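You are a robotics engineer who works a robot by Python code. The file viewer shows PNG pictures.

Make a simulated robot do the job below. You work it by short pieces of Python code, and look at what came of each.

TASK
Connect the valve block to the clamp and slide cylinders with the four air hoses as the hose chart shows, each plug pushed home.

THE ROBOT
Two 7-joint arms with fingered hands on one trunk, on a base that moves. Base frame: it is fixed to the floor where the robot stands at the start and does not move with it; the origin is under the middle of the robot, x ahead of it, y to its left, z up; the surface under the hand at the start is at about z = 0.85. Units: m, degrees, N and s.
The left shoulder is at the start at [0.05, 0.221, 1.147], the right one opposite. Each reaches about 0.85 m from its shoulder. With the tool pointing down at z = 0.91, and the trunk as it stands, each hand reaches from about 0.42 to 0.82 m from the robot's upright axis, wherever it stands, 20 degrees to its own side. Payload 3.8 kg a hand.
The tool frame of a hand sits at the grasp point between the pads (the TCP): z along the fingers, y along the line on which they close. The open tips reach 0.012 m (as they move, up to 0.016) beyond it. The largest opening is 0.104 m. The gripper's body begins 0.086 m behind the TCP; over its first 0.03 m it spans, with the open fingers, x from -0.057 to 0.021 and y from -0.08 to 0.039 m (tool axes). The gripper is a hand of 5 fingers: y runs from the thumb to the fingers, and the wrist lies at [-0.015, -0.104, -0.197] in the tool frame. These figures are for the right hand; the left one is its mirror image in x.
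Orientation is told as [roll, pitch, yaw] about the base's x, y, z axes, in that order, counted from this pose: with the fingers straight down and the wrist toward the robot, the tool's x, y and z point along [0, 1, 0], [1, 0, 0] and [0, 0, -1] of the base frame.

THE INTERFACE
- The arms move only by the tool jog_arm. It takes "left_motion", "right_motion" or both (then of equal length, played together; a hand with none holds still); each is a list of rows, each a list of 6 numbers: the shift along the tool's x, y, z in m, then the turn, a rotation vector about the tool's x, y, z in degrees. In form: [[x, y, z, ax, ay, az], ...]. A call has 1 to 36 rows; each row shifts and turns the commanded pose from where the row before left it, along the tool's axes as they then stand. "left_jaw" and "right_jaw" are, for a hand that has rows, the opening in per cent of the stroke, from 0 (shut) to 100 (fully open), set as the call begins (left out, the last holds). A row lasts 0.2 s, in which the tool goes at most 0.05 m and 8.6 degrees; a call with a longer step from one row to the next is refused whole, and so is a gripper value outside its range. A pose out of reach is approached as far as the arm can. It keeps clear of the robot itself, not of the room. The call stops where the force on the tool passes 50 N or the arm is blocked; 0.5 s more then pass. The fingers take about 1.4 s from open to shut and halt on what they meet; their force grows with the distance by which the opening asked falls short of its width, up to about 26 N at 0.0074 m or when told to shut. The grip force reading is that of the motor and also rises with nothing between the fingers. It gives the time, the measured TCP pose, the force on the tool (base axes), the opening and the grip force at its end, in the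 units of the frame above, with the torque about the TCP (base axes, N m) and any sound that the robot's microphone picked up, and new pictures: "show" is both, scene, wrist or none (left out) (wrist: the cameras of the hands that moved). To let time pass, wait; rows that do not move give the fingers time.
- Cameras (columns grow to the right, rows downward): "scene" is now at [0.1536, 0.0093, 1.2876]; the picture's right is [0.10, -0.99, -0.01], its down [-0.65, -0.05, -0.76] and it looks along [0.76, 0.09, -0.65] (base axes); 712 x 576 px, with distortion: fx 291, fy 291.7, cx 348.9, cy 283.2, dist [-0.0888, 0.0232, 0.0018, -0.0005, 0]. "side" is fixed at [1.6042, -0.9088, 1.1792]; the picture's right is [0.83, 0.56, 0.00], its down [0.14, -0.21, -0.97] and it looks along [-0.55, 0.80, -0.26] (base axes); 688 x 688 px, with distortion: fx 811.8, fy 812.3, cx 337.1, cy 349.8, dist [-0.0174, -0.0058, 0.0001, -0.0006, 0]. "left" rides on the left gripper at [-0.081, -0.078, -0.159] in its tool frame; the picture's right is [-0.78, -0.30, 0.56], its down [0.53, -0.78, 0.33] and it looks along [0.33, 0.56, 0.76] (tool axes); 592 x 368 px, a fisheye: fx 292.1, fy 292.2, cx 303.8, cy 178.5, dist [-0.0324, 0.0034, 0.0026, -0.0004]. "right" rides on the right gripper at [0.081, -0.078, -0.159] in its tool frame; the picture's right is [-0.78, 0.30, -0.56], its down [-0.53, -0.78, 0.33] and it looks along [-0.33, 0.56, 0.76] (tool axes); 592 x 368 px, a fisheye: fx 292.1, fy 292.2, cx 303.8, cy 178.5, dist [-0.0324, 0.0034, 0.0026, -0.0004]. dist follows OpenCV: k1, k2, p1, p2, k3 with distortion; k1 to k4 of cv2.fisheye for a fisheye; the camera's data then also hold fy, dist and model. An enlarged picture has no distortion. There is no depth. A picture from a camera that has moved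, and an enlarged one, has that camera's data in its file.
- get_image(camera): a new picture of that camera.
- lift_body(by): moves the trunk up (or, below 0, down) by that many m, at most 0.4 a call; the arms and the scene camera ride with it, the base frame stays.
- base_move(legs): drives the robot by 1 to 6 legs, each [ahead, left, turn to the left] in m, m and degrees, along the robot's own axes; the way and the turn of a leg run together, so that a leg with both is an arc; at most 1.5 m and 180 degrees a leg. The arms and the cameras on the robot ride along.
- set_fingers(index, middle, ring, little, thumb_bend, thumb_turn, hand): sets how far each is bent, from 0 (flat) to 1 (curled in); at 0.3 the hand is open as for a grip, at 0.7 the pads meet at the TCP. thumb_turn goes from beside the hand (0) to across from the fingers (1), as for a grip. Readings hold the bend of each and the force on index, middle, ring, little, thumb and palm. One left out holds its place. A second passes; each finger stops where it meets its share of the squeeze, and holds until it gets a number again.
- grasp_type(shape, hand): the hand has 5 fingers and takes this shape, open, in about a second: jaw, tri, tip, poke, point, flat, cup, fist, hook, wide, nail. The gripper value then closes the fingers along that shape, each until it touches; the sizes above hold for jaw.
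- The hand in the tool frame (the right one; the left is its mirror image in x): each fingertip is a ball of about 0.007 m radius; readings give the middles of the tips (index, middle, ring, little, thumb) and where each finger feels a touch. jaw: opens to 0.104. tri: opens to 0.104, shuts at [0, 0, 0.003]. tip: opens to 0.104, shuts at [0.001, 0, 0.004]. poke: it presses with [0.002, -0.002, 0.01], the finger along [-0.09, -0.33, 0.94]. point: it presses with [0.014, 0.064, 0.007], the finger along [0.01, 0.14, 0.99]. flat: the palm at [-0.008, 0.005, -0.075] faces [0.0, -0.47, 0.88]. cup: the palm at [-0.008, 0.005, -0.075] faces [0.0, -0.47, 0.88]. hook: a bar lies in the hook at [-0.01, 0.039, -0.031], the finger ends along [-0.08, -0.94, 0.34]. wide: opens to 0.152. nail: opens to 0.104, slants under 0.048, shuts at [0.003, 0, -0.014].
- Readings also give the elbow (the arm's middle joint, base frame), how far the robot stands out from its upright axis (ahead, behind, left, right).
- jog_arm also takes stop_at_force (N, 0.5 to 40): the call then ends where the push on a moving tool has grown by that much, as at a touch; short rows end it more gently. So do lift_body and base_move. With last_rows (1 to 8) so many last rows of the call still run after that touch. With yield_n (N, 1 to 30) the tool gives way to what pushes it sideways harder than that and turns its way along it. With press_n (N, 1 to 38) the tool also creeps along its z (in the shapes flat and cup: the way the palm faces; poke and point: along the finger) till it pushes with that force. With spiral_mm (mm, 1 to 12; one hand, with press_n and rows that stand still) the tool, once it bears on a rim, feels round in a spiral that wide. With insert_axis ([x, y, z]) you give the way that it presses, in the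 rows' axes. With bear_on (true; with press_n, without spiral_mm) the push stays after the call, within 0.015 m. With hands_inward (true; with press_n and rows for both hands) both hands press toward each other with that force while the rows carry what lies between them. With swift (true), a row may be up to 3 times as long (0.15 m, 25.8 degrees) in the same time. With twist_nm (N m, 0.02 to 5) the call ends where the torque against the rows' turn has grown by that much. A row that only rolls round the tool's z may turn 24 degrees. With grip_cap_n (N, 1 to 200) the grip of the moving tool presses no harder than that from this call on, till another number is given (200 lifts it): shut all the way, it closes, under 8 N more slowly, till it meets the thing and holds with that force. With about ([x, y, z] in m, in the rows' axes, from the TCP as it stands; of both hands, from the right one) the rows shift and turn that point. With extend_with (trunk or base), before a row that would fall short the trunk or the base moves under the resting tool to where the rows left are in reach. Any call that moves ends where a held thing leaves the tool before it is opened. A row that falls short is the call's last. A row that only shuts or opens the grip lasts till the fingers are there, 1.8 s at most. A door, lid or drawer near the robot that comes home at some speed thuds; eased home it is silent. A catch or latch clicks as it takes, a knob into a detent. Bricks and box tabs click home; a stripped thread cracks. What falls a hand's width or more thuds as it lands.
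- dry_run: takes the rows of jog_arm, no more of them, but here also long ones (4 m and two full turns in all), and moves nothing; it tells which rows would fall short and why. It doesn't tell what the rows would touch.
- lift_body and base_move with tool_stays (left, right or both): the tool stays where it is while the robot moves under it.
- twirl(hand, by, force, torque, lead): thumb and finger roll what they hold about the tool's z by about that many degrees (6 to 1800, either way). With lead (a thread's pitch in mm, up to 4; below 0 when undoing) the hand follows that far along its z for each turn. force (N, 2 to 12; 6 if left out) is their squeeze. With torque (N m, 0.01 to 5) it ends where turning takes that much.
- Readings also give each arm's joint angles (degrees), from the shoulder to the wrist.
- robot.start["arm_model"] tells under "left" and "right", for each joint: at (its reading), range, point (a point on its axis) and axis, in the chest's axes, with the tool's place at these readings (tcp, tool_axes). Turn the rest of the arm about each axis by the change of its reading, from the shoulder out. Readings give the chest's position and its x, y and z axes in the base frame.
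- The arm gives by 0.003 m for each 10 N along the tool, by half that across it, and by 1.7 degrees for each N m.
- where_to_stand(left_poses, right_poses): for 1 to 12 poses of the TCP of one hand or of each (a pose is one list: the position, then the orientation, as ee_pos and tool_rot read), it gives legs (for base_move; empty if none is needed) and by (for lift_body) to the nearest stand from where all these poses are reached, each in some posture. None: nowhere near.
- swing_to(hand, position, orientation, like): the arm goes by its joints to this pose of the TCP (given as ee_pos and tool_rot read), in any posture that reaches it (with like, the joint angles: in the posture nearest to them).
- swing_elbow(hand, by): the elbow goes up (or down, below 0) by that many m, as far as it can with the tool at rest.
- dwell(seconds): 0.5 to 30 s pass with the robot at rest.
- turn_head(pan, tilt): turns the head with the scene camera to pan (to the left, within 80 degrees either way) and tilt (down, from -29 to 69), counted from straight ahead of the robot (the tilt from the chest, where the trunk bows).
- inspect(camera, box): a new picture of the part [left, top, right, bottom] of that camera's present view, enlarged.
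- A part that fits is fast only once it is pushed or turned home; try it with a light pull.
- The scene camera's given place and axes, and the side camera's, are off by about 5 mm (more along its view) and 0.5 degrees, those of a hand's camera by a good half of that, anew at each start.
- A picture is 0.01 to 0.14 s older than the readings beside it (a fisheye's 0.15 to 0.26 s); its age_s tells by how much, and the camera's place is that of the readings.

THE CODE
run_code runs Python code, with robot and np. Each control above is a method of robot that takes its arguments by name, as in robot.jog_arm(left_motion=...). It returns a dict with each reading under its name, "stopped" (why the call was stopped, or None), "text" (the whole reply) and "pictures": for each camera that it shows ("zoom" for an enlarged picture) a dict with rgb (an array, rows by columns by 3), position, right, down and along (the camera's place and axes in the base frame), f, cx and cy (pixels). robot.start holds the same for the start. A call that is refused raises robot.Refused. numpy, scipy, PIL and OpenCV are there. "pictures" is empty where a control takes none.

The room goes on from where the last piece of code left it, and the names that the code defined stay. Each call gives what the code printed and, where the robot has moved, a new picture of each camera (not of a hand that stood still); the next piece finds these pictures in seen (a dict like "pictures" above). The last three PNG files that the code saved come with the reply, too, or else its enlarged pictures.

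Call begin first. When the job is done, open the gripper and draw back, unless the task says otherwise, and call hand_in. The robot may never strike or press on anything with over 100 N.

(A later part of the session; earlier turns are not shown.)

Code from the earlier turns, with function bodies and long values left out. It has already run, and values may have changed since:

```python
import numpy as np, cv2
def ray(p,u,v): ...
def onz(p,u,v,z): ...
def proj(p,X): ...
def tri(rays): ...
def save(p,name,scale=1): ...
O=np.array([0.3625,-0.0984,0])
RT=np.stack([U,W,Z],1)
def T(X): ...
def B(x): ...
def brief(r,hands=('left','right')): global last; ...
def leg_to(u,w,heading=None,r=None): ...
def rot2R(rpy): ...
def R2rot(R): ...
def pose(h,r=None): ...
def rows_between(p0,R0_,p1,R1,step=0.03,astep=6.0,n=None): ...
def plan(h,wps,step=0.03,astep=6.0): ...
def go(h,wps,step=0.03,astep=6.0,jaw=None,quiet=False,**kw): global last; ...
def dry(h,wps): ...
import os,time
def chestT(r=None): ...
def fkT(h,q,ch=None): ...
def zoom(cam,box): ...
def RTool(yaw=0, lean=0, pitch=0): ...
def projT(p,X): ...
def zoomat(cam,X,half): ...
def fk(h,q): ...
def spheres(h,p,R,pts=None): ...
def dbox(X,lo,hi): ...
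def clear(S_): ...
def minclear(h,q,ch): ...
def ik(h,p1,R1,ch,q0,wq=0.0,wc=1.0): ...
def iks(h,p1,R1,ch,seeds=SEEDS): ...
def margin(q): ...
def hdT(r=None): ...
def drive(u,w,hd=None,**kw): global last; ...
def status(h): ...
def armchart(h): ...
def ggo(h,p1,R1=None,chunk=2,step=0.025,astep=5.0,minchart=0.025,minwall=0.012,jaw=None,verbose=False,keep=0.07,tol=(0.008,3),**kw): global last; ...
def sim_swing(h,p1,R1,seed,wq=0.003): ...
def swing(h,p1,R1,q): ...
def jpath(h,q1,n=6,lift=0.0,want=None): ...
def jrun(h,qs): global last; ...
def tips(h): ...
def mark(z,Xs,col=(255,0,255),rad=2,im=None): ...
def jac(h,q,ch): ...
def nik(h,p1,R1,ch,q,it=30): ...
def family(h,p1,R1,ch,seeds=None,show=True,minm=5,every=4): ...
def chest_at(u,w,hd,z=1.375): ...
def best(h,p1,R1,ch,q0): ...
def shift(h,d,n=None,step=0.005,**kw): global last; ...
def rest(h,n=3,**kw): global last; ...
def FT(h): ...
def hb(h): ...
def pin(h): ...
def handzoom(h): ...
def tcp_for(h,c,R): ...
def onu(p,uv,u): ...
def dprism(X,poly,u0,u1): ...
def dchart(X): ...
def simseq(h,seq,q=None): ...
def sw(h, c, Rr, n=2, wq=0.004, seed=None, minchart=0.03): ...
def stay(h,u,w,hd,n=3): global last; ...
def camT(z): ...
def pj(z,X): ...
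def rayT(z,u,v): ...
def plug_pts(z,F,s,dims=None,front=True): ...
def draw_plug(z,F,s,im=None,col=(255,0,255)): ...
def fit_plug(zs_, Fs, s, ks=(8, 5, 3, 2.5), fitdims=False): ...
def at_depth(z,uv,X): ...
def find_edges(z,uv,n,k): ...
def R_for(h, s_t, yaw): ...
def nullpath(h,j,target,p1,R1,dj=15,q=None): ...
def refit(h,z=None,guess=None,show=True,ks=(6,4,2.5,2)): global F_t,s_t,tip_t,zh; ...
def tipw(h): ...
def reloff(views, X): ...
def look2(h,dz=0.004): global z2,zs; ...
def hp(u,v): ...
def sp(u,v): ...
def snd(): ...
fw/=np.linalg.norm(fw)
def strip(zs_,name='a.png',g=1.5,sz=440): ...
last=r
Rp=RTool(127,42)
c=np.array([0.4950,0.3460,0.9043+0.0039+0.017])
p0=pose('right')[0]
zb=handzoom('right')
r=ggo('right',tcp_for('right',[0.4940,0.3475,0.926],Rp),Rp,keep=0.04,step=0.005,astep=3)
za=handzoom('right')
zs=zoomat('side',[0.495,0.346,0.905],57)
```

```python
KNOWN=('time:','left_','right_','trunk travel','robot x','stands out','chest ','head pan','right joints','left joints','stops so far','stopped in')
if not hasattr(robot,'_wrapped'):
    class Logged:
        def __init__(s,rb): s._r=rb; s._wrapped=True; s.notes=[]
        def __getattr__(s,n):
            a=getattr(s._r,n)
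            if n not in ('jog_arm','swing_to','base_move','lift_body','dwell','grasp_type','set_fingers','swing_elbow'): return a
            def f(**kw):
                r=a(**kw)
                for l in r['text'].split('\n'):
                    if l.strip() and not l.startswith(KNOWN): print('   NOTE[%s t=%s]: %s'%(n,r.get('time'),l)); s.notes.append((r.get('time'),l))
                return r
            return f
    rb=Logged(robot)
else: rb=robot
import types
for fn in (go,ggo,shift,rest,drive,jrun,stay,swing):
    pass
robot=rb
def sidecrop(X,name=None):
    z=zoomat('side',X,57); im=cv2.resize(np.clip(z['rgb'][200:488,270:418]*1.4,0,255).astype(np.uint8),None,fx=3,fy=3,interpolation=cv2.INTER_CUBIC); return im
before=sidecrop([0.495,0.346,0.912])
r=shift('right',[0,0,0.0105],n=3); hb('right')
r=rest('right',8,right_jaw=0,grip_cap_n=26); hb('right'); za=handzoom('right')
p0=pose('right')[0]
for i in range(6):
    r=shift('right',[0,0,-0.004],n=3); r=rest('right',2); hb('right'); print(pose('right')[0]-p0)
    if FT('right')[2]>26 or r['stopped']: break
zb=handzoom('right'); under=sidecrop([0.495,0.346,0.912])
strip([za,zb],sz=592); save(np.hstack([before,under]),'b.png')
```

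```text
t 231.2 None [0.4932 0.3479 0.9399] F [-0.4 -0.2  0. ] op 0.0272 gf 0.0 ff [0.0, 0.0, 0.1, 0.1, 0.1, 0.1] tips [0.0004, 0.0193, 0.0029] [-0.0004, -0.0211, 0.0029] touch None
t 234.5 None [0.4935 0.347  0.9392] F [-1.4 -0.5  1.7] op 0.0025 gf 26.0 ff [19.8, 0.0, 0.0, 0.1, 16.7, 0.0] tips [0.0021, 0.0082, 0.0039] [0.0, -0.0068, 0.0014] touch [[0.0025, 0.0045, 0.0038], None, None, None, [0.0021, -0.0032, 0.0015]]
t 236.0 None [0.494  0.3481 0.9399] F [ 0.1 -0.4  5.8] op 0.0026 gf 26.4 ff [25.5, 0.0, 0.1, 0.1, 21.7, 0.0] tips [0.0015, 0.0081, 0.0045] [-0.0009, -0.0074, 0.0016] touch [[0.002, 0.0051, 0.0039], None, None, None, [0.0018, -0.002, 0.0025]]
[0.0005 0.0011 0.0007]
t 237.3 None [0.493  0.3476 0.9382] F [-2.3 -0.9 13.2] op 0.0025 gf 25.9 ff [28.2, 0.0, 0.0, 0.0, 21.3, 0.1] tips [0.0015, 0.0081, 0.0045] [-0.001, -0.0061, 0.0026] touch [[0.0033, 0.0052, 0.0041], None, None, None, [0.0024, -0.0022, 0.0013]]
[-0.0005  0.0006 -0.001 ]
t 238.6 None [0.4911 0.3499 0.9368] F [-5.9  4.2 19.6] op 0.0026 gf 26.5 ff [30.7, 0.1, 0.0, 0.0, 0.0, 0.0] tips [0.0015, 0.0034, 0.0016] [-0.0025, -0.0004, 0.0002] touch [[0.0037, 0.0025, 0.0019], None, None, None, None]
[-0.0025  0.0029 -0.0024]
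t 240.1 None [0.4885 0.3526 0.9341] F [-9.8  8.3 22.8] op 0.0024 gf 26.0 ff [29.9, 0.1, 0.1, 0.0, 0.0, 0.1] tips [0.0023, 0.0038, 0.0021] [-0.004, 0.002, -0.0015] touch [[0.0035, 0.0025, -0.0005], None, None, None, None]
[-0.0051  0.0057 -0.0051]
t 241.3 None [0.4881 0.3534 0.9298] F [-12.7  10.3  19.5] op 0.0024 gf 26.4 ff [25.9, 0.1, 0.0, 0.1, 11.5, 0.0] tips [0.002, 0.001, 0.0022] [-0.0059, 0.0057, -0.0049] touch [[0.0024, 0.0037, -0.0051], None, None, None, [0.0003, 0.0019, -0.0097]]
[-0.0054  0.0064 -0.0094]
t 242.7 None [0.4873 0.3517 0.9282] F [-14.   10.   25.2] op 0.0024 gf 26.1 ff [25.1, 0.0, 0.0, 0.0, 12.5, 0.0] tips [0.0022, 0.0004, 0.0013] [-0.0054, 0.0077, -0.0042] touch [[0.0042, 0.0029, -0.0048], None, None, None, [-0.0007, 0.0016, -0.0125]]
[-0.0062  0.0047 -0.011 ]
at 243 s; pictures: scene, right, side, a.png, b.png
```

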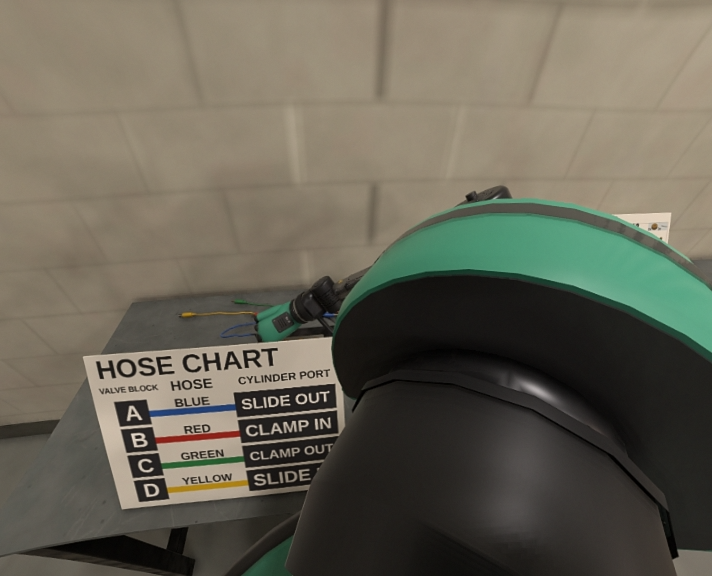

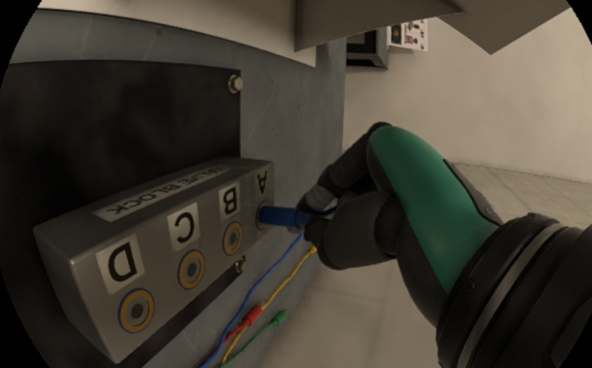

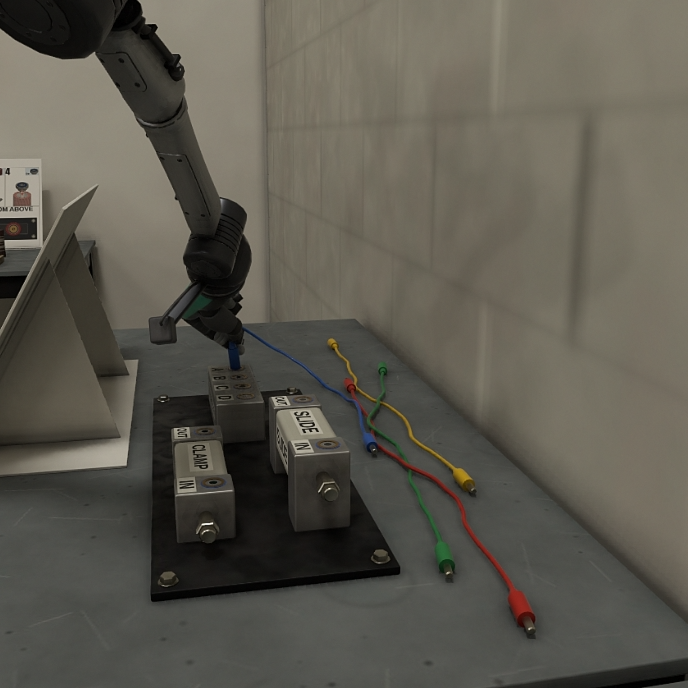

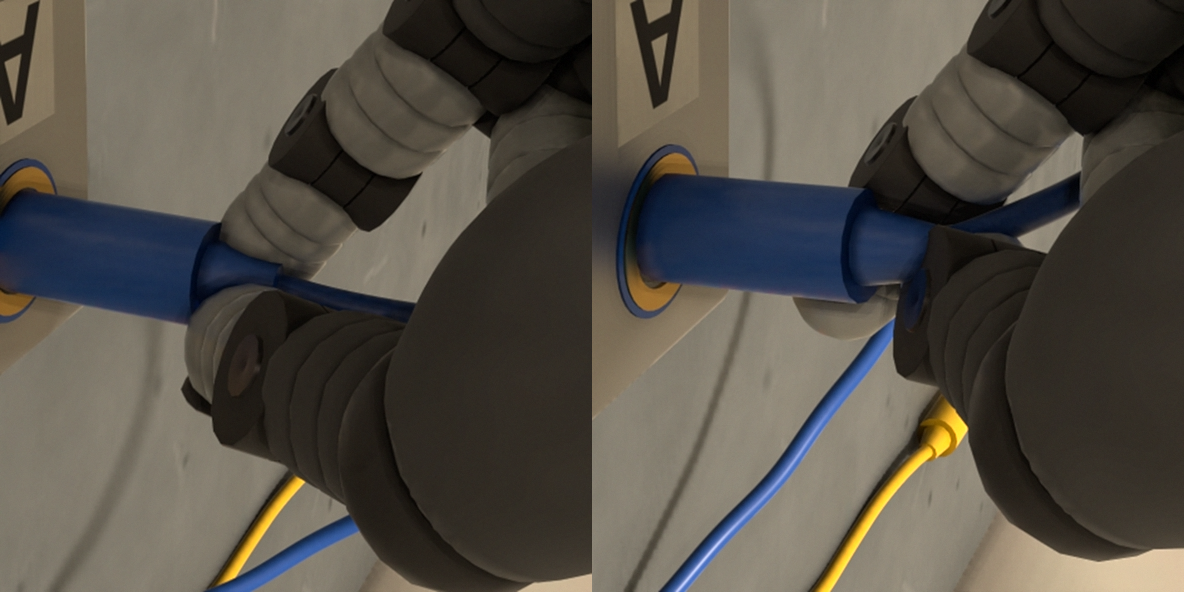

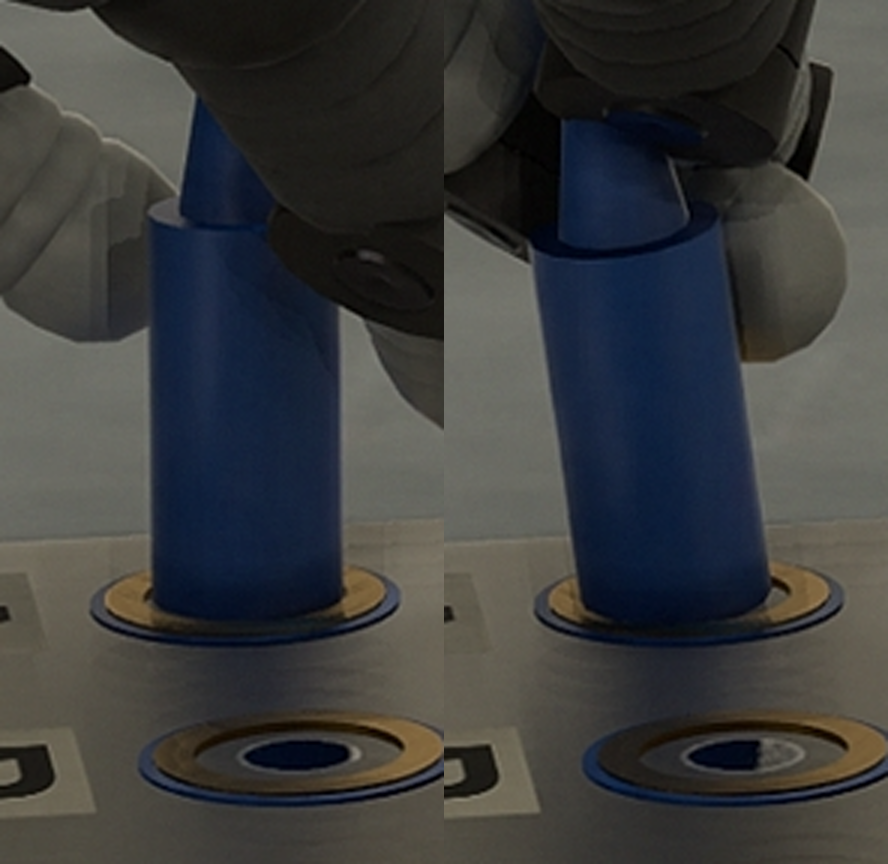

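```python
r=shift('right',[0.002,-0.002,0.018],n=4); hb('right')
r=rest('right',6,right_jaw=26); hb('right')
r=ggo('right',tcp_for('right',np.array([0.4940,0.3475,0.93])-fw*0.006,Rp),Rp,keep=0.04,step=0.005,astep=3); hb('right')
after=sidecrop([0.495,0.346,0.912]); save(np.hstack([before,after]),'b.png'); za=handzoom('right'); strip([za],sz=592)
```

```text
t 243.9 None [0.4894 0.3527 0.9321] F [-14.8  11.6  -0.3] op 0.0017 gf 26.2 ff [28.4, 0.0, 0.0, 0.1, 0.0, 0.1] tips [0.0016, 0.0008, 0.0025] [-0.005, 0.0078, -0.0044] touch [[0.0032, 0.0035, -0.0045], None, None, None, None]
t 246.8 None [0.4882 0.3546 0.9328] F [ 0.4  0.9 -0.1] op 0.0287 gf 0.1 ff [0.1, 0.1, 0.1, 0.1, 0.1, 0.1] tips [-0.0001, 0.0208, 0.004] [-0.0001, -0.0225, 0.0032] touch None
t 248.4 stopped None
  right T [0.5065 0.3323 0.9354] rot [-41.6, 0.5, 174.0] F [-1.0, -0.1, -0.4] op 0.0288 gf 0.0 q [24.2, 85.5, -66.2, 102.9, -4.9, 9.6, 14.8] elbT [0.8911 0.2054 1.3094]
  base T [ 0.6108 -0.2223] 98.7 chest [ 0.6341 -0.2386  1.3486] trunk [-0.418, 0.038]
  err 0.0120 m 0.8 deg swings 0 worst {'chart': 0.066, 'wall': 0.25, 'table': 0.095, 'valve': 0.047, 'slide': 0.116, 'clamp': 0.085, 'card': 0.297}
time: 248.4
left_ee_pos: [0.3462, -0.2217, 1.2627]
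left_tool_rot: [0.1, 0.1, 98.4]
left_ft_force: [-0.6, -0.4, -0.6]
left_moment: [0.0, 0.01, 0.04]
left_opening: 0.0379
left_grasp_force: 0.0
left_shape: tip
left_bend: [0.54, 0.93, 0.95, 0.96, 0.55, 1.0]
left_finger forces: [0.0, 0.1, 0.0, 0.0, 0.1, 0.0]
left_fingertips: [[-0.0003, 0.0268, 0.0041], [0.0088, -0.0039, -0.0467], [0.0246, -0.0074, -0.055], [0.0367, -0.0078, -0.0627], [0.0004, -0.0286, 0.0031]]
left_joint angles: [59.2, 49.3, -32.0, 111.3, 53.8, -99.8, 37.2]
left_elbow: [0.1996, -0.5476, 1.2654]
right_ee_pos: [0.9588, -0.205, 0.9354
Traceback (most recent call last):
  File "code67", line 4, in <module>
    r=ggo('right',tcp_for('right',np.array([0.4940,0.3475,0.93])-fw*0.006,Rp),Rp,keep=0.04,step=0.005,astep=3); hb('right')
  File "code22", line 25, in ggo
    if ep>tol[0] or ea>tol[1]: print(r['text'][:600]); raise RuntimeError('fell short')
                                                       ^^^^^^^^^^^^^^^^^^^^^^^^^^^^^^^^
RuntimeError: fell short
at 248 s; pictures: scene, right, side
```

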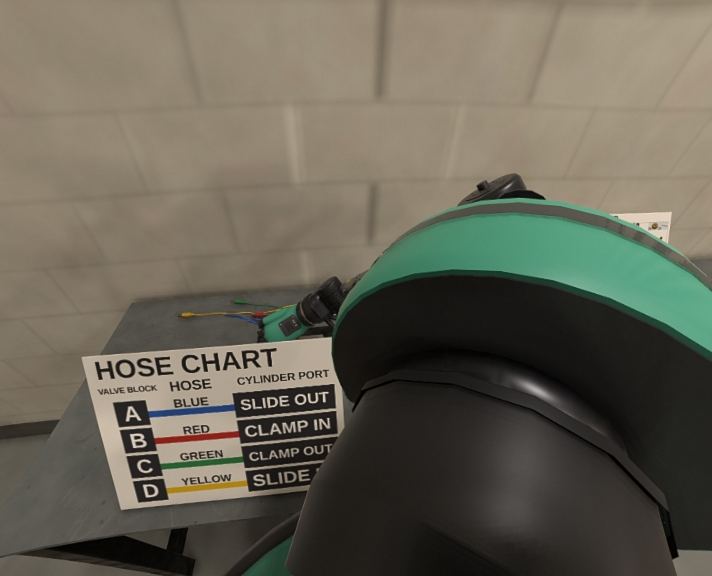

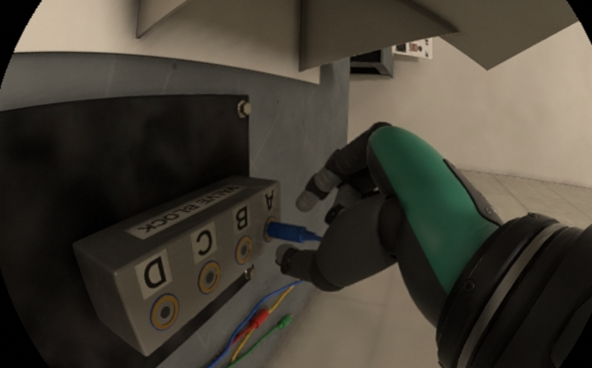

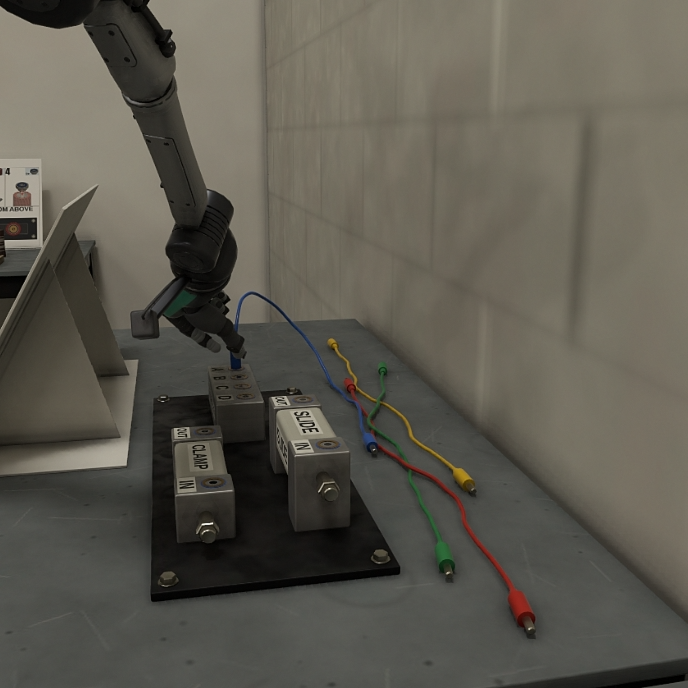

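```python
after=sidecrop([0.495,0.346,0.912]); save(np.hstack([before,after]),'b.png'); za=handzoom('right'); strip([za],sz=592)
```

```text
at 248 s; pictures: b.png, a.png
```

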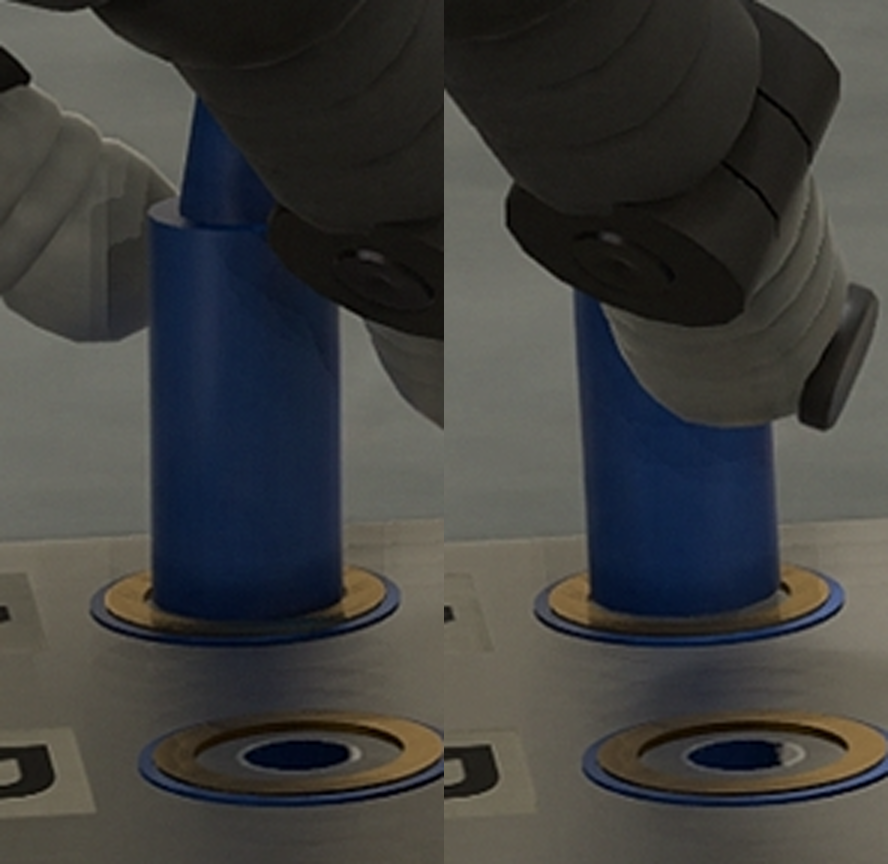

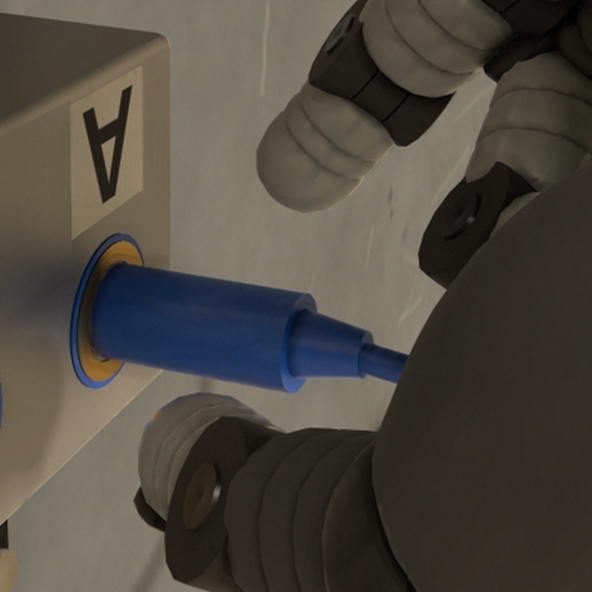

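```python
def nudge(h,c,Rr=None,tol=0.0008,tries=3,step=0.004):
    for i in range(tries):
        p,R=pose(h); R1=R if Rr is None else Rr; tg=tcp_for(h,c,R1)
        if np.linalg.norm(tg-p)<tol and i>0: break
        r=go(h,[(tg,R1)],step=step,astep=2,quiet=True); r=rest(h,2)
        if r['stopped']: break
    return pin(h)-c
def seat(h,fmax=23,travel=0.008,n=14,dz=0.003):
    p0=pose(h)[0]; F=np.zeros(3)
    for i in range(n):
        lat=np.clip(F[:2],-5,5)*0.00035*(np.abs(F[:2])>1.0)
        r=shift(h,[lat[0],lat[1],-dz],n=2); r=rest(h,2); F=FT(h); d=pose(h)[0]-p0
        print('  ',(d*1000).round(1),'F',F.round(1),'tips x',last[h+'_fingertips'][0][0],last[h+'_fingertips'][4][0],'op',last[h+'_opening'])
        if F[2]>fmax or -d[2]>travel or r['stopped'] or np.hypot(*F[:2])>9: break
def unload(h):
    for i in range(6):
        F=FT(h)
        if abs(F[2])<2.5 and np.hypot(*F[:2])<2.5: break
        r=shift(h,F*[0.0004,0.0004,0.00055],n=3); r=rest(h,2)
    print('   unloaded',FT(h).round(1))
print(nudge('right',np.array([0.4935,0.3480,0.9235]),Rp))
r=rest('right',8,right_jaw=0,grip_cap_n=26); hb('right')
seat('right',fmax=19,travel=0.004); unload('right')
z0=pose('right')[0][2]
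r=shift('right',[0,0,0.004],n=4); r=rest('right',3); hb('right'); print('pull',pose('right')[0][2]-z0)
pulled=sidecrop([0.495,0.346,0.912]); unload('right')
r=rest('right',5,right_jaw=26); hb('right')
r=shift('right',-fw*0.035+[0,0,0.02],n=5)
after=sidecrop([0.495,0.346,0.912]); save(np.hstack([before,pulled,after]),'b.png')
```

```text
[ 0.0006  0.     -0.    ]
t 255.2 None [0.495  0.3471 0.9265] F [-2.   0.8  0.3] op 0.0072 gf 25.6 ff [24.5, 0.0, 0.0, 0.0, 23.2, 0.0] tips [0.0006, 0.0103, 0.0046] [-0.0001, -0.0099, 0.0017] touch [[0.0018, 0.0073, 0.0027], None, None, None, [0.0012, -0.0054, 0.0017]]
   [-0.1 -0.1 -0.4] F [-1.9  0.8  3.1] tips x 0.0006 -0.0001 op 0.0072
   [-1.2 -0.2 -1.6] F [-2.  -0.2  8.5] tips x 0.0006 -0.0016 op 0.0072
   [ 0.  -1.1 -1.6] F [-0.5  0.9 11.7] tips x 0.0006 -0.0016 op 0.0072
   [-0.  -1.1 -2. ] F [ 0.1  2.  16.1] tips x 0.0006 -0.0016 op 0.0072
   [-0.8 -0.  -4.8] F [ 0.   0.4 17.9] tips x 0.0006 -0.0033 op 0.0072
   unloaded [-0.1  2.   1.7]
t 266.2 None [0.4943 0.3476 0.9255] F [-0.2  0.4 -2.8] op 0.0071 gf 26.1 ff [23.4, 0.0, 0.0, 0.0, 23.3, 0.1] tips [0.0008, 0.0098, 0.0036] [-0.0006, -0.0097, 0.0021] touch [[0.002, 0.0072, 0.0032], None, None, None, [-0.0004, -0.005, 0.0008]]
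pull 0.0015999999999999348
   unloaded [ 1.7 -1.5 -2.4]
t 269.5 None [0.4925 0.3463 0.9268] F [-0.2 -0.3  0.7] op 0.0283 gf 0.0 ff [0.0, 0.0, 0.0, 0.0, 0.0, 0.1] tips [0.0004, 0.0195, 0.0044] [-0.0009, -0.0221, 0.0021] touch None
at 271 s; pictures: scene, right, side, b.png
```

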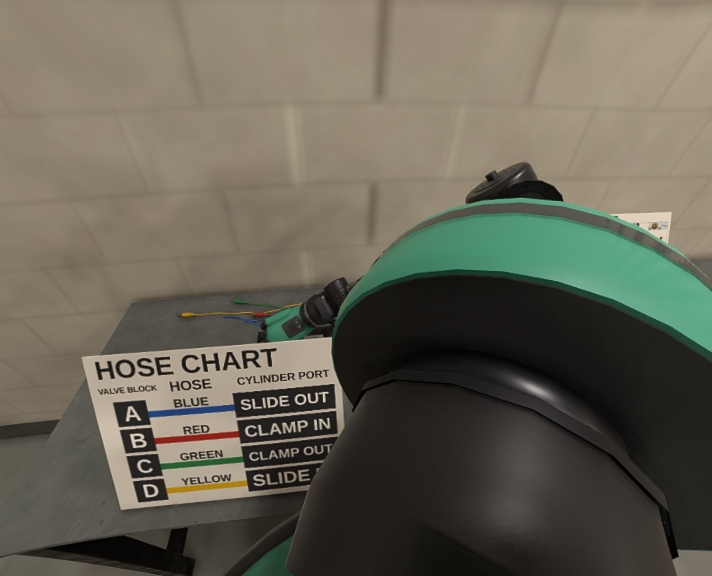

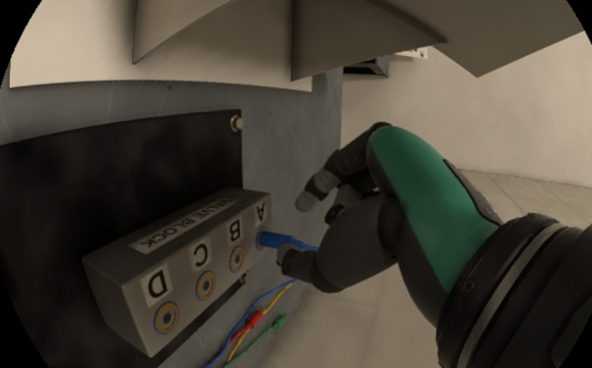

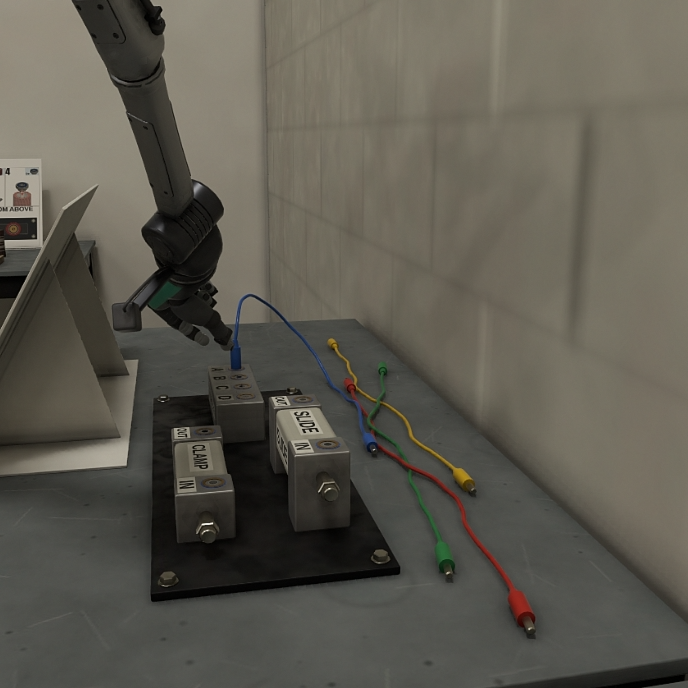

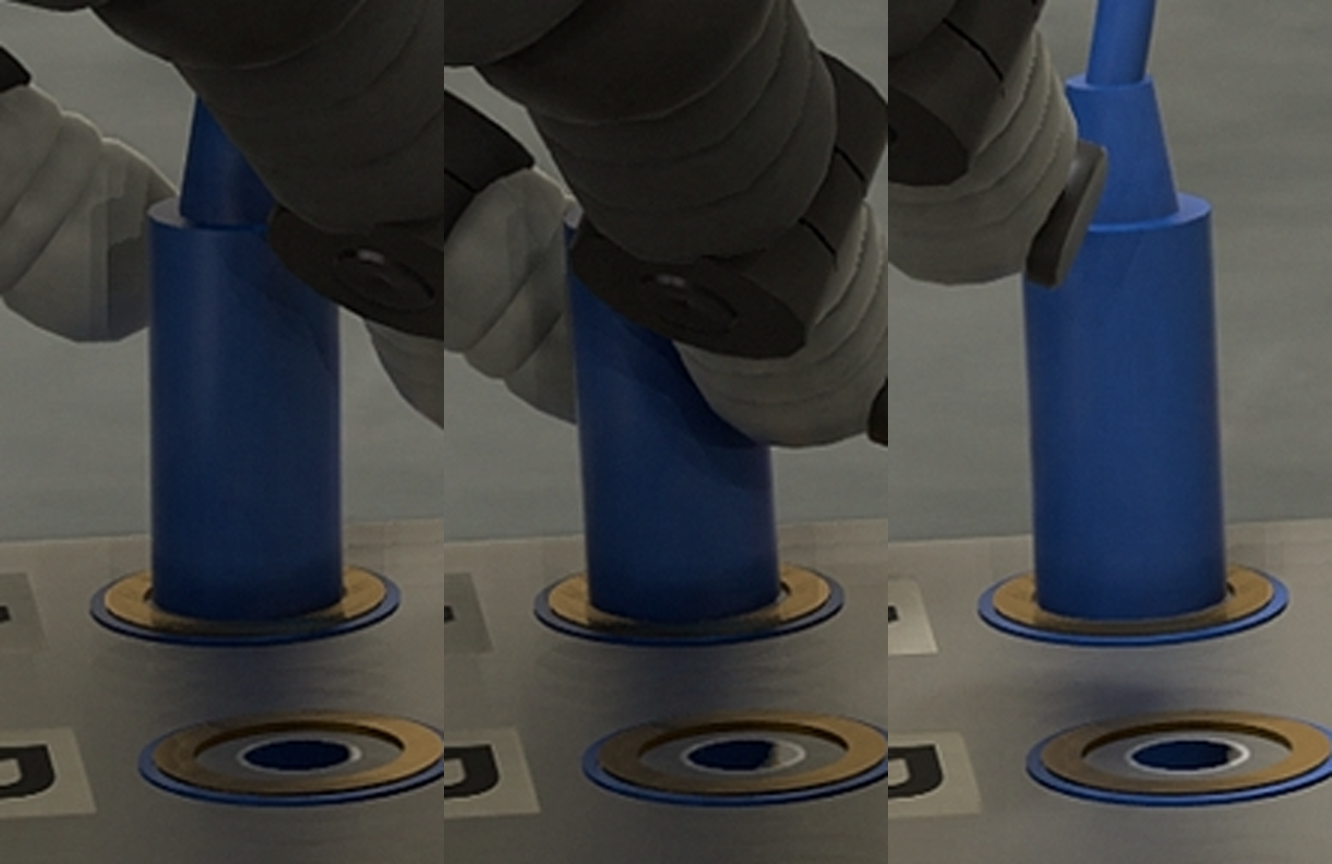

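```python
r=ggo('right',[0.56,0.33,1.03],RTool(120,35),keep=0.04)
sw('right',[0.60,0.36,1.10],RTool(70,0),n=3)
pr=robot.get_image(camera='right')['pictures']['right']
def ortho(p,u0=0.1,u1=1.05,w0=0.2,w1=0.62,z=0.853,res=1300):
    uu,ww=np.meshgrid(np.arange(u0,u1,1/res),np.arange(w1,w0,-1/res)); X=np.stack([uu,ww,np.full_like(uu,z)],-1).reshape(-1,3)@RT.T+O
    uv=proj(p,X).reshape(uu.shape+(2,)).astype(np.float32)
    im=cv2.remap(p['rgb'],uv[...,0],uv[...,1],cv2.INTER_CUBIC)
    for u in np.arange(np.ceil(u0*10)/10,u1,0.1):
        for w in np.arange(np.ceil(w0*10)/10,w1,0.1):
            x,y=int((u-u0)*res),int((w1-w)*res); cv2.drawMarker(im,(x,y),(255,255,255),cv2.MARKER_CROSS,7); cv2.putText(im,'%.1f,%.1f'%(u,w),(x+3,y-3),0,0.33,(255,255,255))
    return im
save(ortho(pr),'a.png')
zs=zoom('side',[200,260,440,500])
```

```text
t 272.9 stopped None
  right T [0.5608 0.3284 1.0307] rot [-34.8, -0.2, 166.6] F [0.6, 0.2, -0.6] op 0.0283 gf 0.1 q [10.7, 110.6, -51.9, 119.0, 17.0, 10.7, 15.0] elbT [0.9083 0.1849 1.4303]
  base T [ 0.6108 -0.2223] 98.7 chest [ 0.6338 -0.238   1.3485] trunk [-0.418, 0.038]
  err 0.0019 m 0.3 deg swings 0 worst {'chart': 0.05, 'wall': 0.263, 'table': 0.149, 'valve': 0.101, 'slide': 0.132, 'clamp': 0.145, 'card': 0.324}
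  t 273.9 None [3.5, 118.9, -44.5, 119.9, 26.7, 10.0, 32.0] dq 1 0.056 0.237
  t 275.1 None [-0.8, 126.9, -40.4, 118.3, 20.6, 12.0, 63.8] dq 2 0.098 0.208
  t 276.6 None [1.7, 129.6, -39.7, 115.3, -8.1, 16.5, 113.6] dq 4 0.15 0.184
t 276.6 stopped None
  right T [0.5998 0.3605 1.1059] rot [0.1, 0.0, 116.7] F [-0.1, -1.0, -0.4] op 0.0283 gf 0.0 q [1.7, 129.6, -39.7, 115.3, -8.1, 16.5, 113.6] elbT [0.8706 0.1588 1.5169]
  base T [ 0.6108 -0.2223] 98.7 chest [ 0.6331 -0.2385  1.3473] trunk [-0.418, 0.038]
at 277 s; pictures: scene, right, side, a.png
```

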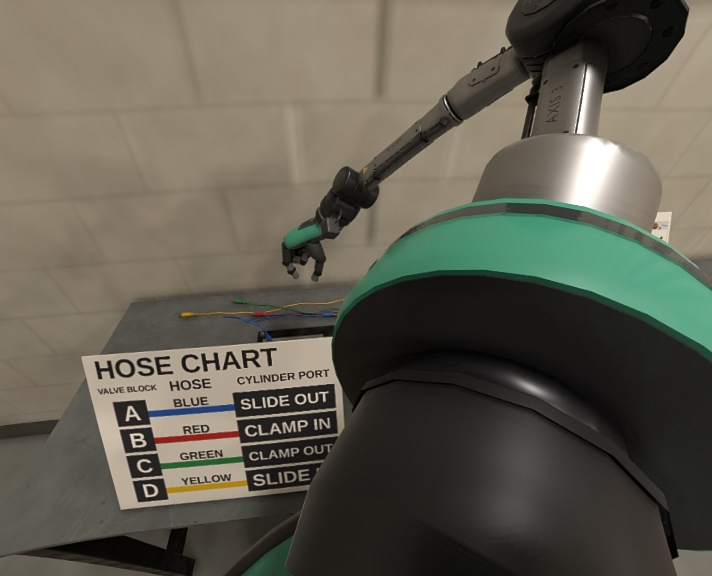

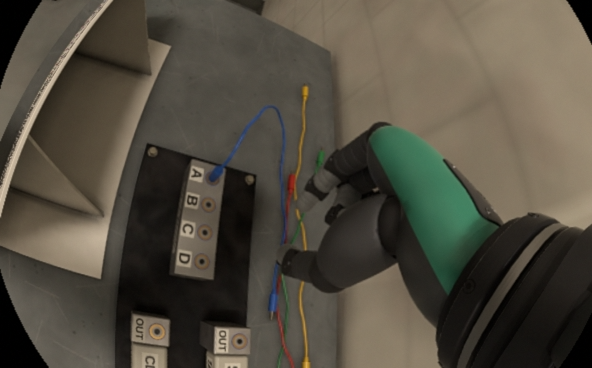

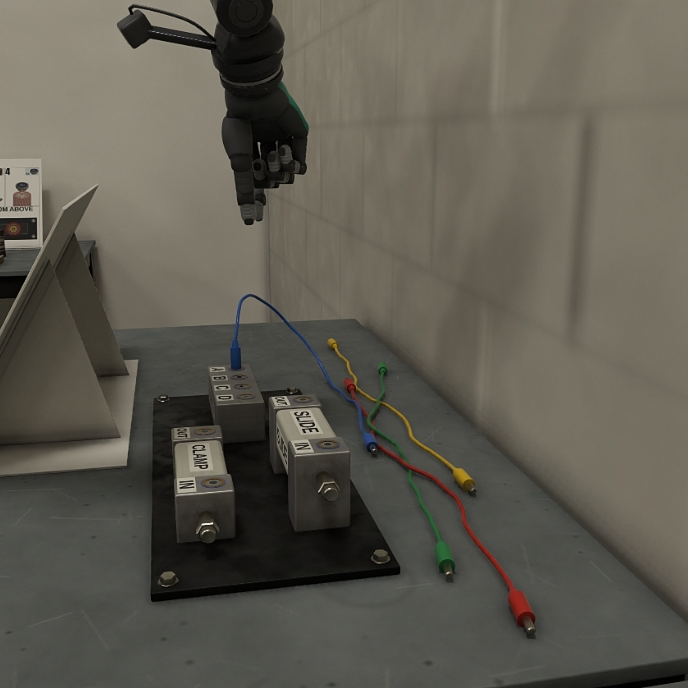

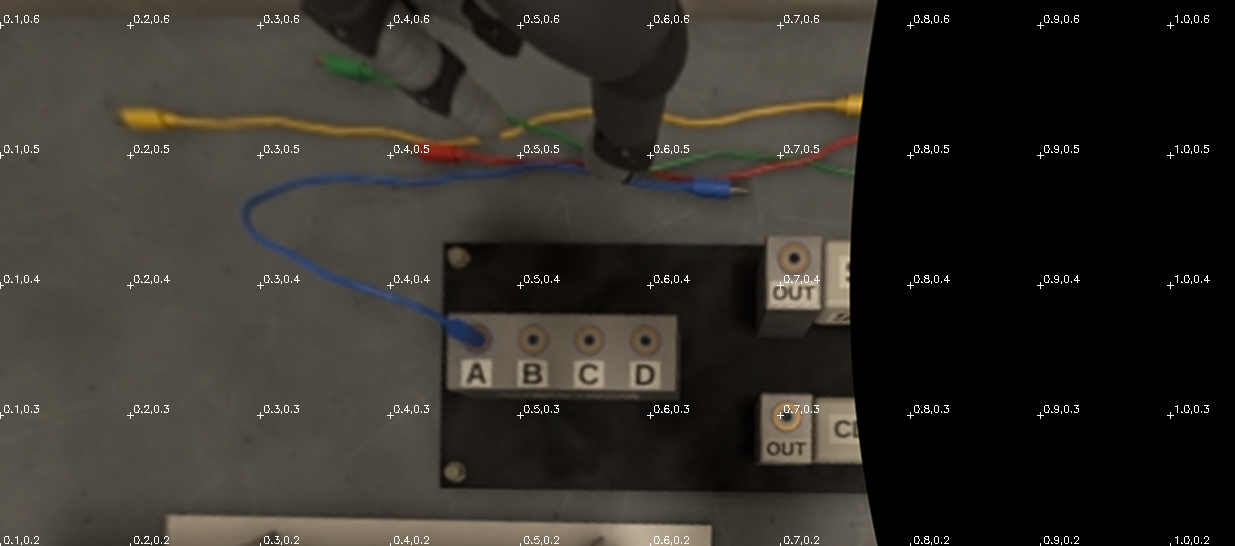

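```python
t0=time.time()
jobs=[('redL',[0.44,0.502,0.857],RTool(0,-36),[10,85,-70,65,120,20,50]),('greenL',[0.365,0.563,0.857],RTool(-10,-36),[10,85,-70,65,120,20,50]),('B',[0.531,0.347,0.92],RTool(127,48),[0,90,-65,95,60,45,-55]),('D',[0.606,0.347,0.92],RTool(127,48),[0,90,-65,95,60,45,-55])]
for b in [(0.52,-0.23,70,1.30),(0.55,-0.23,78,1.30),(0.48,-0.23,75,1.33),(0.56,-0.23,68,1.28)]:
    ch=chest_at(*b); print(b)
    for n,c_,Rr,s_ in jobs:
        q,e,_=ik('right',tcp_for('right',c_,Rr),Rr,ch,np.array(s_,float),wq=0.004); m=minclear('right',q,ch)
        print('   ',n,q.round(0),'e%.1f'%e,'m%d'%margin(q),fkT('right',q,ch)[2][3].round(2),m['chart'],m['wall'])
print(time.time()-t0)
```

```text
(0.52, -0.23, 70, 1.3)
    redL [  8.  94. -71.  83. 129.  22.  41.] e0.0 m35 [0.67 0.26 1.3 ] 0.105 0.06
    greenL [  87.   77. -147.   68.  164.   18.   21.] e1.4 m0 [0.6  0.28 1.27] 0.104 0.003
    B [ -3. 114. -88. 109.  76.  61. -57.] e0.0 m33 [0.66 0.25 1.39] 0.068 0.248
    D [ -8. 111. -96. 102.  75.  75. -56.] e0.0 m36 [0.66 0.25 1.37] 0.088 0.248
(0.55, -0.23, 78, 1.3)
    redL [  5.  98. -78.  85. 129.  29.  51.] e0.0 m34 [0.63 0.28 1.31] 0.116 0.06
    greenL [  87.   85. -147.   70.  164.   19.   21.] e1.7 m0 [0.6  0.28 1.27] 0.107 0.003
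    B [ -5. 113. -95. 110.  83.  69. -59.] e0.0 m34 [0.63 0.27 1.39] 0.069 0.248
    D [ -12.  108. -102.  103.   82.   83.  -59.] e0.0 m32 [0.63 0.27 1.36] 0.088 0.248
(0.48, -0.23, 75, 1.33)
    redL [  1.  93. -80.  77. 117.  33.  62.] e0.0 m46 [0.59 0.27 1.31] 0.114 0.06
    greenL [ 27.  84. -90.  65. 147.  18.  33.] e0.0 m16 [0.57 0.27 1.28] 0.112 0.003
    B [-12. 105. -95. 100.  81.  75. -59.] e0.0 m39 [0.59 0.27 1.38] 0.067 0.248
    D [-20.  98. -99.  91.  82.  88. -58.] e0.0 m26 [0.6  0.27 1.34] 0.085 0.248
(0.56, -0.23, 68, 1.28)
    redL [-20.  96. -36.  86. 146.  20.  24.] e0.0 m18 [0.7  0.27 1.28] 0.103 0.06
    greenL [  90.   72. -147.   66.  164.   17.   22.] e11.5 m0 [0.63 0.28 1.25] 0.086 0.001
    B [  1. 118. -81. 114.  76.  52. -55.] e0.0 m29 [0.72 0.24 1.39] 0.07 0.248
    D [ -3. 117. -91. 109.  72.  66. -55.] e0.0 m29 [0.71 0.24 1.38] 0.088 0.248
6.374160289764404
at 277 s; pictures: none, as the robot has not moved
```

```python
r=drive(0.48,-0.23,75); print(status('right'))
r=robot.lift_body(by=-0.03,tool_stays='right'); brief(r,('right',)); print(status('right'))
Rg=RTool(0,-36)
q,e,_=ik('right',tcp_for('right',[0.45,0.49,1.06],Rg),Rg,chestT(),np.array([1,120,-75,105,117,25,62.]),wq=0.004); print(q,e)
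qs=jpath('right',q,5,lift=0.02)
```

```text
t 279.5 stopped None
  left T [-0.0607 -0.3228  1.2642] rot [0.1, 0.1, 121.1] F [-0.4, 0.6, 0.3] op 0.0379 gf 0.0 q [59.4, 49.3, -32.0, 111.3, 53.9, -99.9, 37.2] elbT [ 0.1739 -0.5928  1.2672]
  right T [0.2457 0.3056 1.1029] rot [0.0, 0.1, 139.4] F [1.0, -0.1, 0.9] op 0.0283 gf 0.0 q [1.7, 129.6, -39.7, 115.3, -8.0, 16.5, 113.4] elbT [0.5731 0.2238 1.521 ]
  base T [ 0.4827 -0.2268] 120.8 chest [ 0.5085 -0.2336  1.3473] trunk [-0.417, 0.039]
{'chart': 0.098, 'wall': 0.231, 'table': 0.276, 'valve': 0.291, 'slide': 0.449, 'clamp': 0.458, 'card': 0.671}
t 280.7 stopped None
  right T [0.2473 0.3054 1.1055] rot [0.0, 0.1, 139.3] F [0.2, 0.0, 0.4] op 0.0283 gf 0.0 q [5.5, 134.0, -40.2, 116.3, -6.3, 20.0, 114.4] elbT [0.5806 0.2058 1.5073]
  base T [ 0.4826 -0.2268] 120.8 chest [ 0.505  -0.2318  1.3175] trunk [-0.387, 0.069]
{'chart': 0.099, 'wall': 0.232, 'table': 0.279, 'valve': 0.292, 'slide': 0.449, 'clamp': 0.458, 'card': 0.663}
[ 18.7054 132.0641 -87.0344 108.5938 106.9282  20.6558  70.8675] 0.0020326056609092234
[  9. 137. -52. 115.  16.  21. 106.] [0.287 0.344 1.108] {'chart': 0.115, 'wall': 0.19, 'table': 0.278, 'valve': 0.27, 'slide': 0.411, 'clamp': 0.425, 'card': 0.657}
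[ 12. 138. -64. 113.  38.  22.  97.] [0.327 0.381 1.105] {'chart': 0.152, 'wall': 0.148, 'table': 0.274, 'valve': 0.246, 'slide': 0.367, 'clamp': 0.392, 'card': 0.642}
[ 14. 138. -73. 112.  61.  22.  88.] [0.368 0.418 1.097] {'chart': 0.18, 'wall': 0.117, 'table': 0.262, 'valve': 0.226, 'slide': 0.32, 'clamp': 0.353, 'card': 0.633}
[ 15. 136. -80. 111.  84.  20.  80.] [0.411 0.454 1.082] {'chart': 0.187, 'wall': 0.097, 'table': 0.242, 'valve': 0.209, 'slide': 0.278, 'clamp': 0.317, 'card': 0.613}
[ 19. 132. -87. 109. 107.  21.  71.] [0.452 0.49  1.063] {'chart': 0.175, 'wall': 0.072, 'table': 0.214, 'valve': 0.198, 'slide': 0.233, 'clamp': 0.282, 'card': 0.579}
at 281 s; pictures: scene, right, left, side
```

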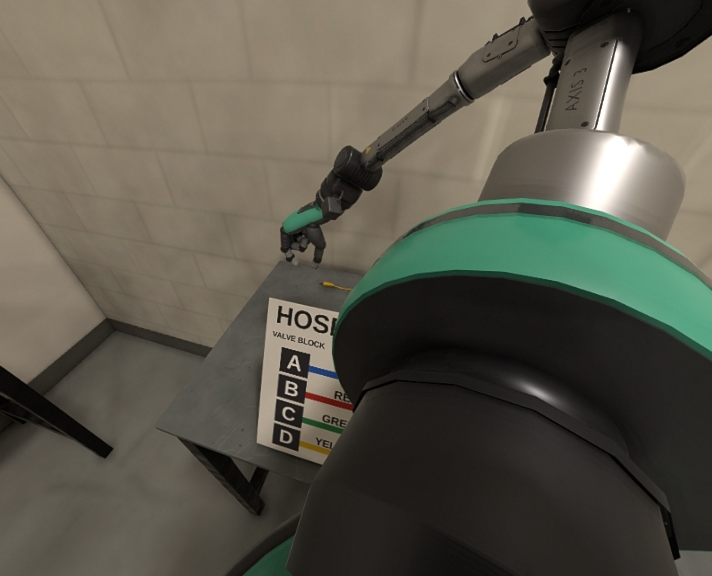

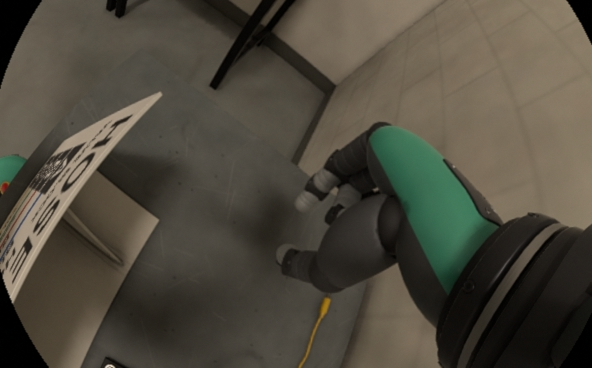

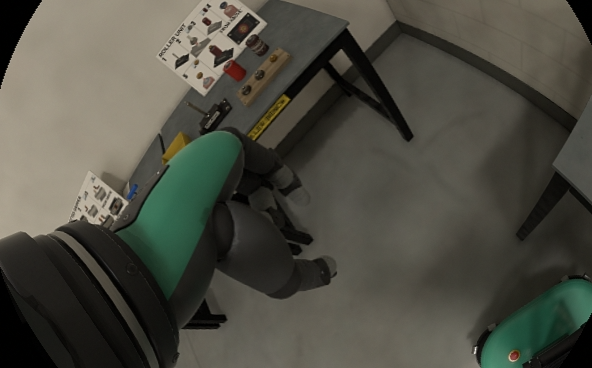

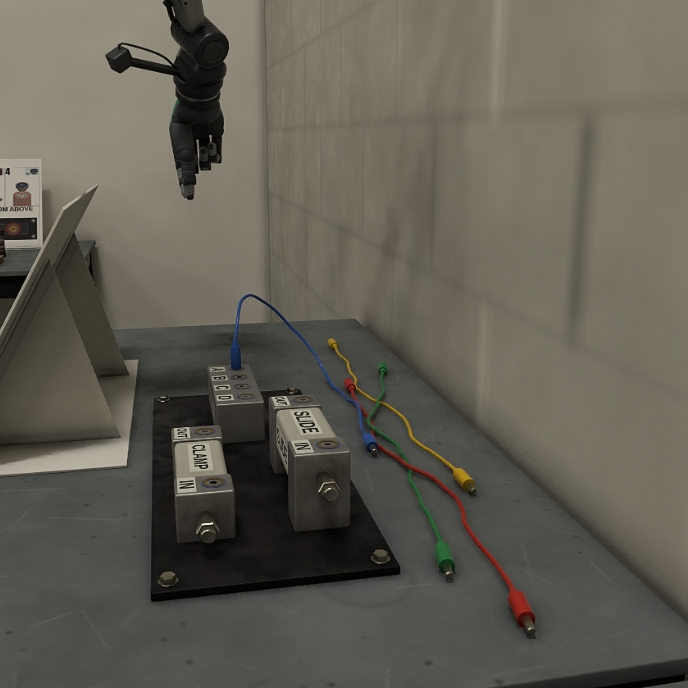

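```python
jrun('right',qs)
r=ggo('right',tcp_for('right',[0.445,0.508,0.905],Rg),Rg,step=0.02,jaw=22,verbose=True); hb('right')
za=zoomat('right',[0.445,0.503,0.855],60); zs=zoomat('side',[0.46,0.503,0.87],57)
save(np.clip(za['rgb']*1.4,0,255).astype(np.uint8),'a.png',1.5); save(np.clip(zs['rgb']*1.3,0,255).astype(np.uint8),'b.png')
```

```text
t 281.9 None [9.0, 136.9, -51.8, 114.4, 15.0, 21.4, 106.3] dq 1 0.143 0.191
  t 283.0 None [12.3, 137.3, -63.5, 112.9, 38.2, 22.4, 96.6] dq 0 0.172 0.148
  t 284.1 None [14.7, 137.3, -73.3, 112.2, 59.5, 21.8, 89.3] dq 1 0.2 0.116
  t 285.3 None [17.1, 135.7, -80.8, 111.2, 82.0, 19.5, 80.8] dq 2 0.187 0.098
  t 286.4 None [19.5, 132.1, -87.5, 108.5, 106.6, 20.3, 70.9] dq 1 0.173 0.074
t 286.4 stopped None
  right T [0.4534 0.4884 1.0629] rot [36.0, -0.1, 46.5] F [0.4, -0.2, 0.0] op 0.0283 gf 0.1 q [19.5, 132.1, -87.5, 108.5, 106.6, 20.3, 70.9] elbT [0.6416 0.2053 1.4829]
  base T [ 0.4827 -0.2269] 120.8 chest [ 0.5061 -0.2332  1.3179] trunk [-0.387, 0.069]
    [0.4524 0.4935 1.0255] [18.1, 125.3, -88.4, 104.7, 111.8, 23.3, 65.3] 0.164 0.069 0.166
    [0.451  0.4993 0.9841] [17.3, 118.2, -89.6, 99.8, 114.5, 25.9, 62.1] 0.153 0.063 0.153
    [0.4495 0.5041 0.945 ] [16.9, 110.7, -90.5, 93.8, 116.1, 27.8, 60.4] 0.143 0.058 0.143
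    [0.4488 0.5097 0.9071] [16.4, 103.3, -91.7, 86.8, 115.6, 29.4, 61.2] 0.133 0.052 0.133
t 290.2 stopped None
  right T [0.4488 0.5097 0.9071] rot [36.1, -0.1, 46.5] F [0.1, 0.2, -0.4] op 0.0223 gf 0.0 q [16.4, 103.3, -91.7, 86.8, 115.6, 29.4, 61.2] elbT [0.6164 0.2687 1.3505]
  base T [ 0.4826 -0.2268] 120.8 chest [ 0.5051 -0.2327  1.3183] trunk [-0.387, 0.069]
  err 0.0022 m 0.2 deg swings 0 worst {'chart': 0.133, 'wall': 0.052, 'table': 0.058, 'valve': 0.096, 'slide': 0.124, 'clamp': 0.165, 'card': 0.557}
t 290.2 None [0.4488 0.5097 0.9071] F [-0.1  0.2 -0.4] op 0.0223 gf 0.0 ff [0.0, 0.1, 0.0, 0.1, 0.0, 0.0] tips [0.0004, 0.0177, 0.0043] [-0.0003, -0.0185, 0.0032] touch None
at 290 s; pictures: scene, right, side, a.png, b.png
```

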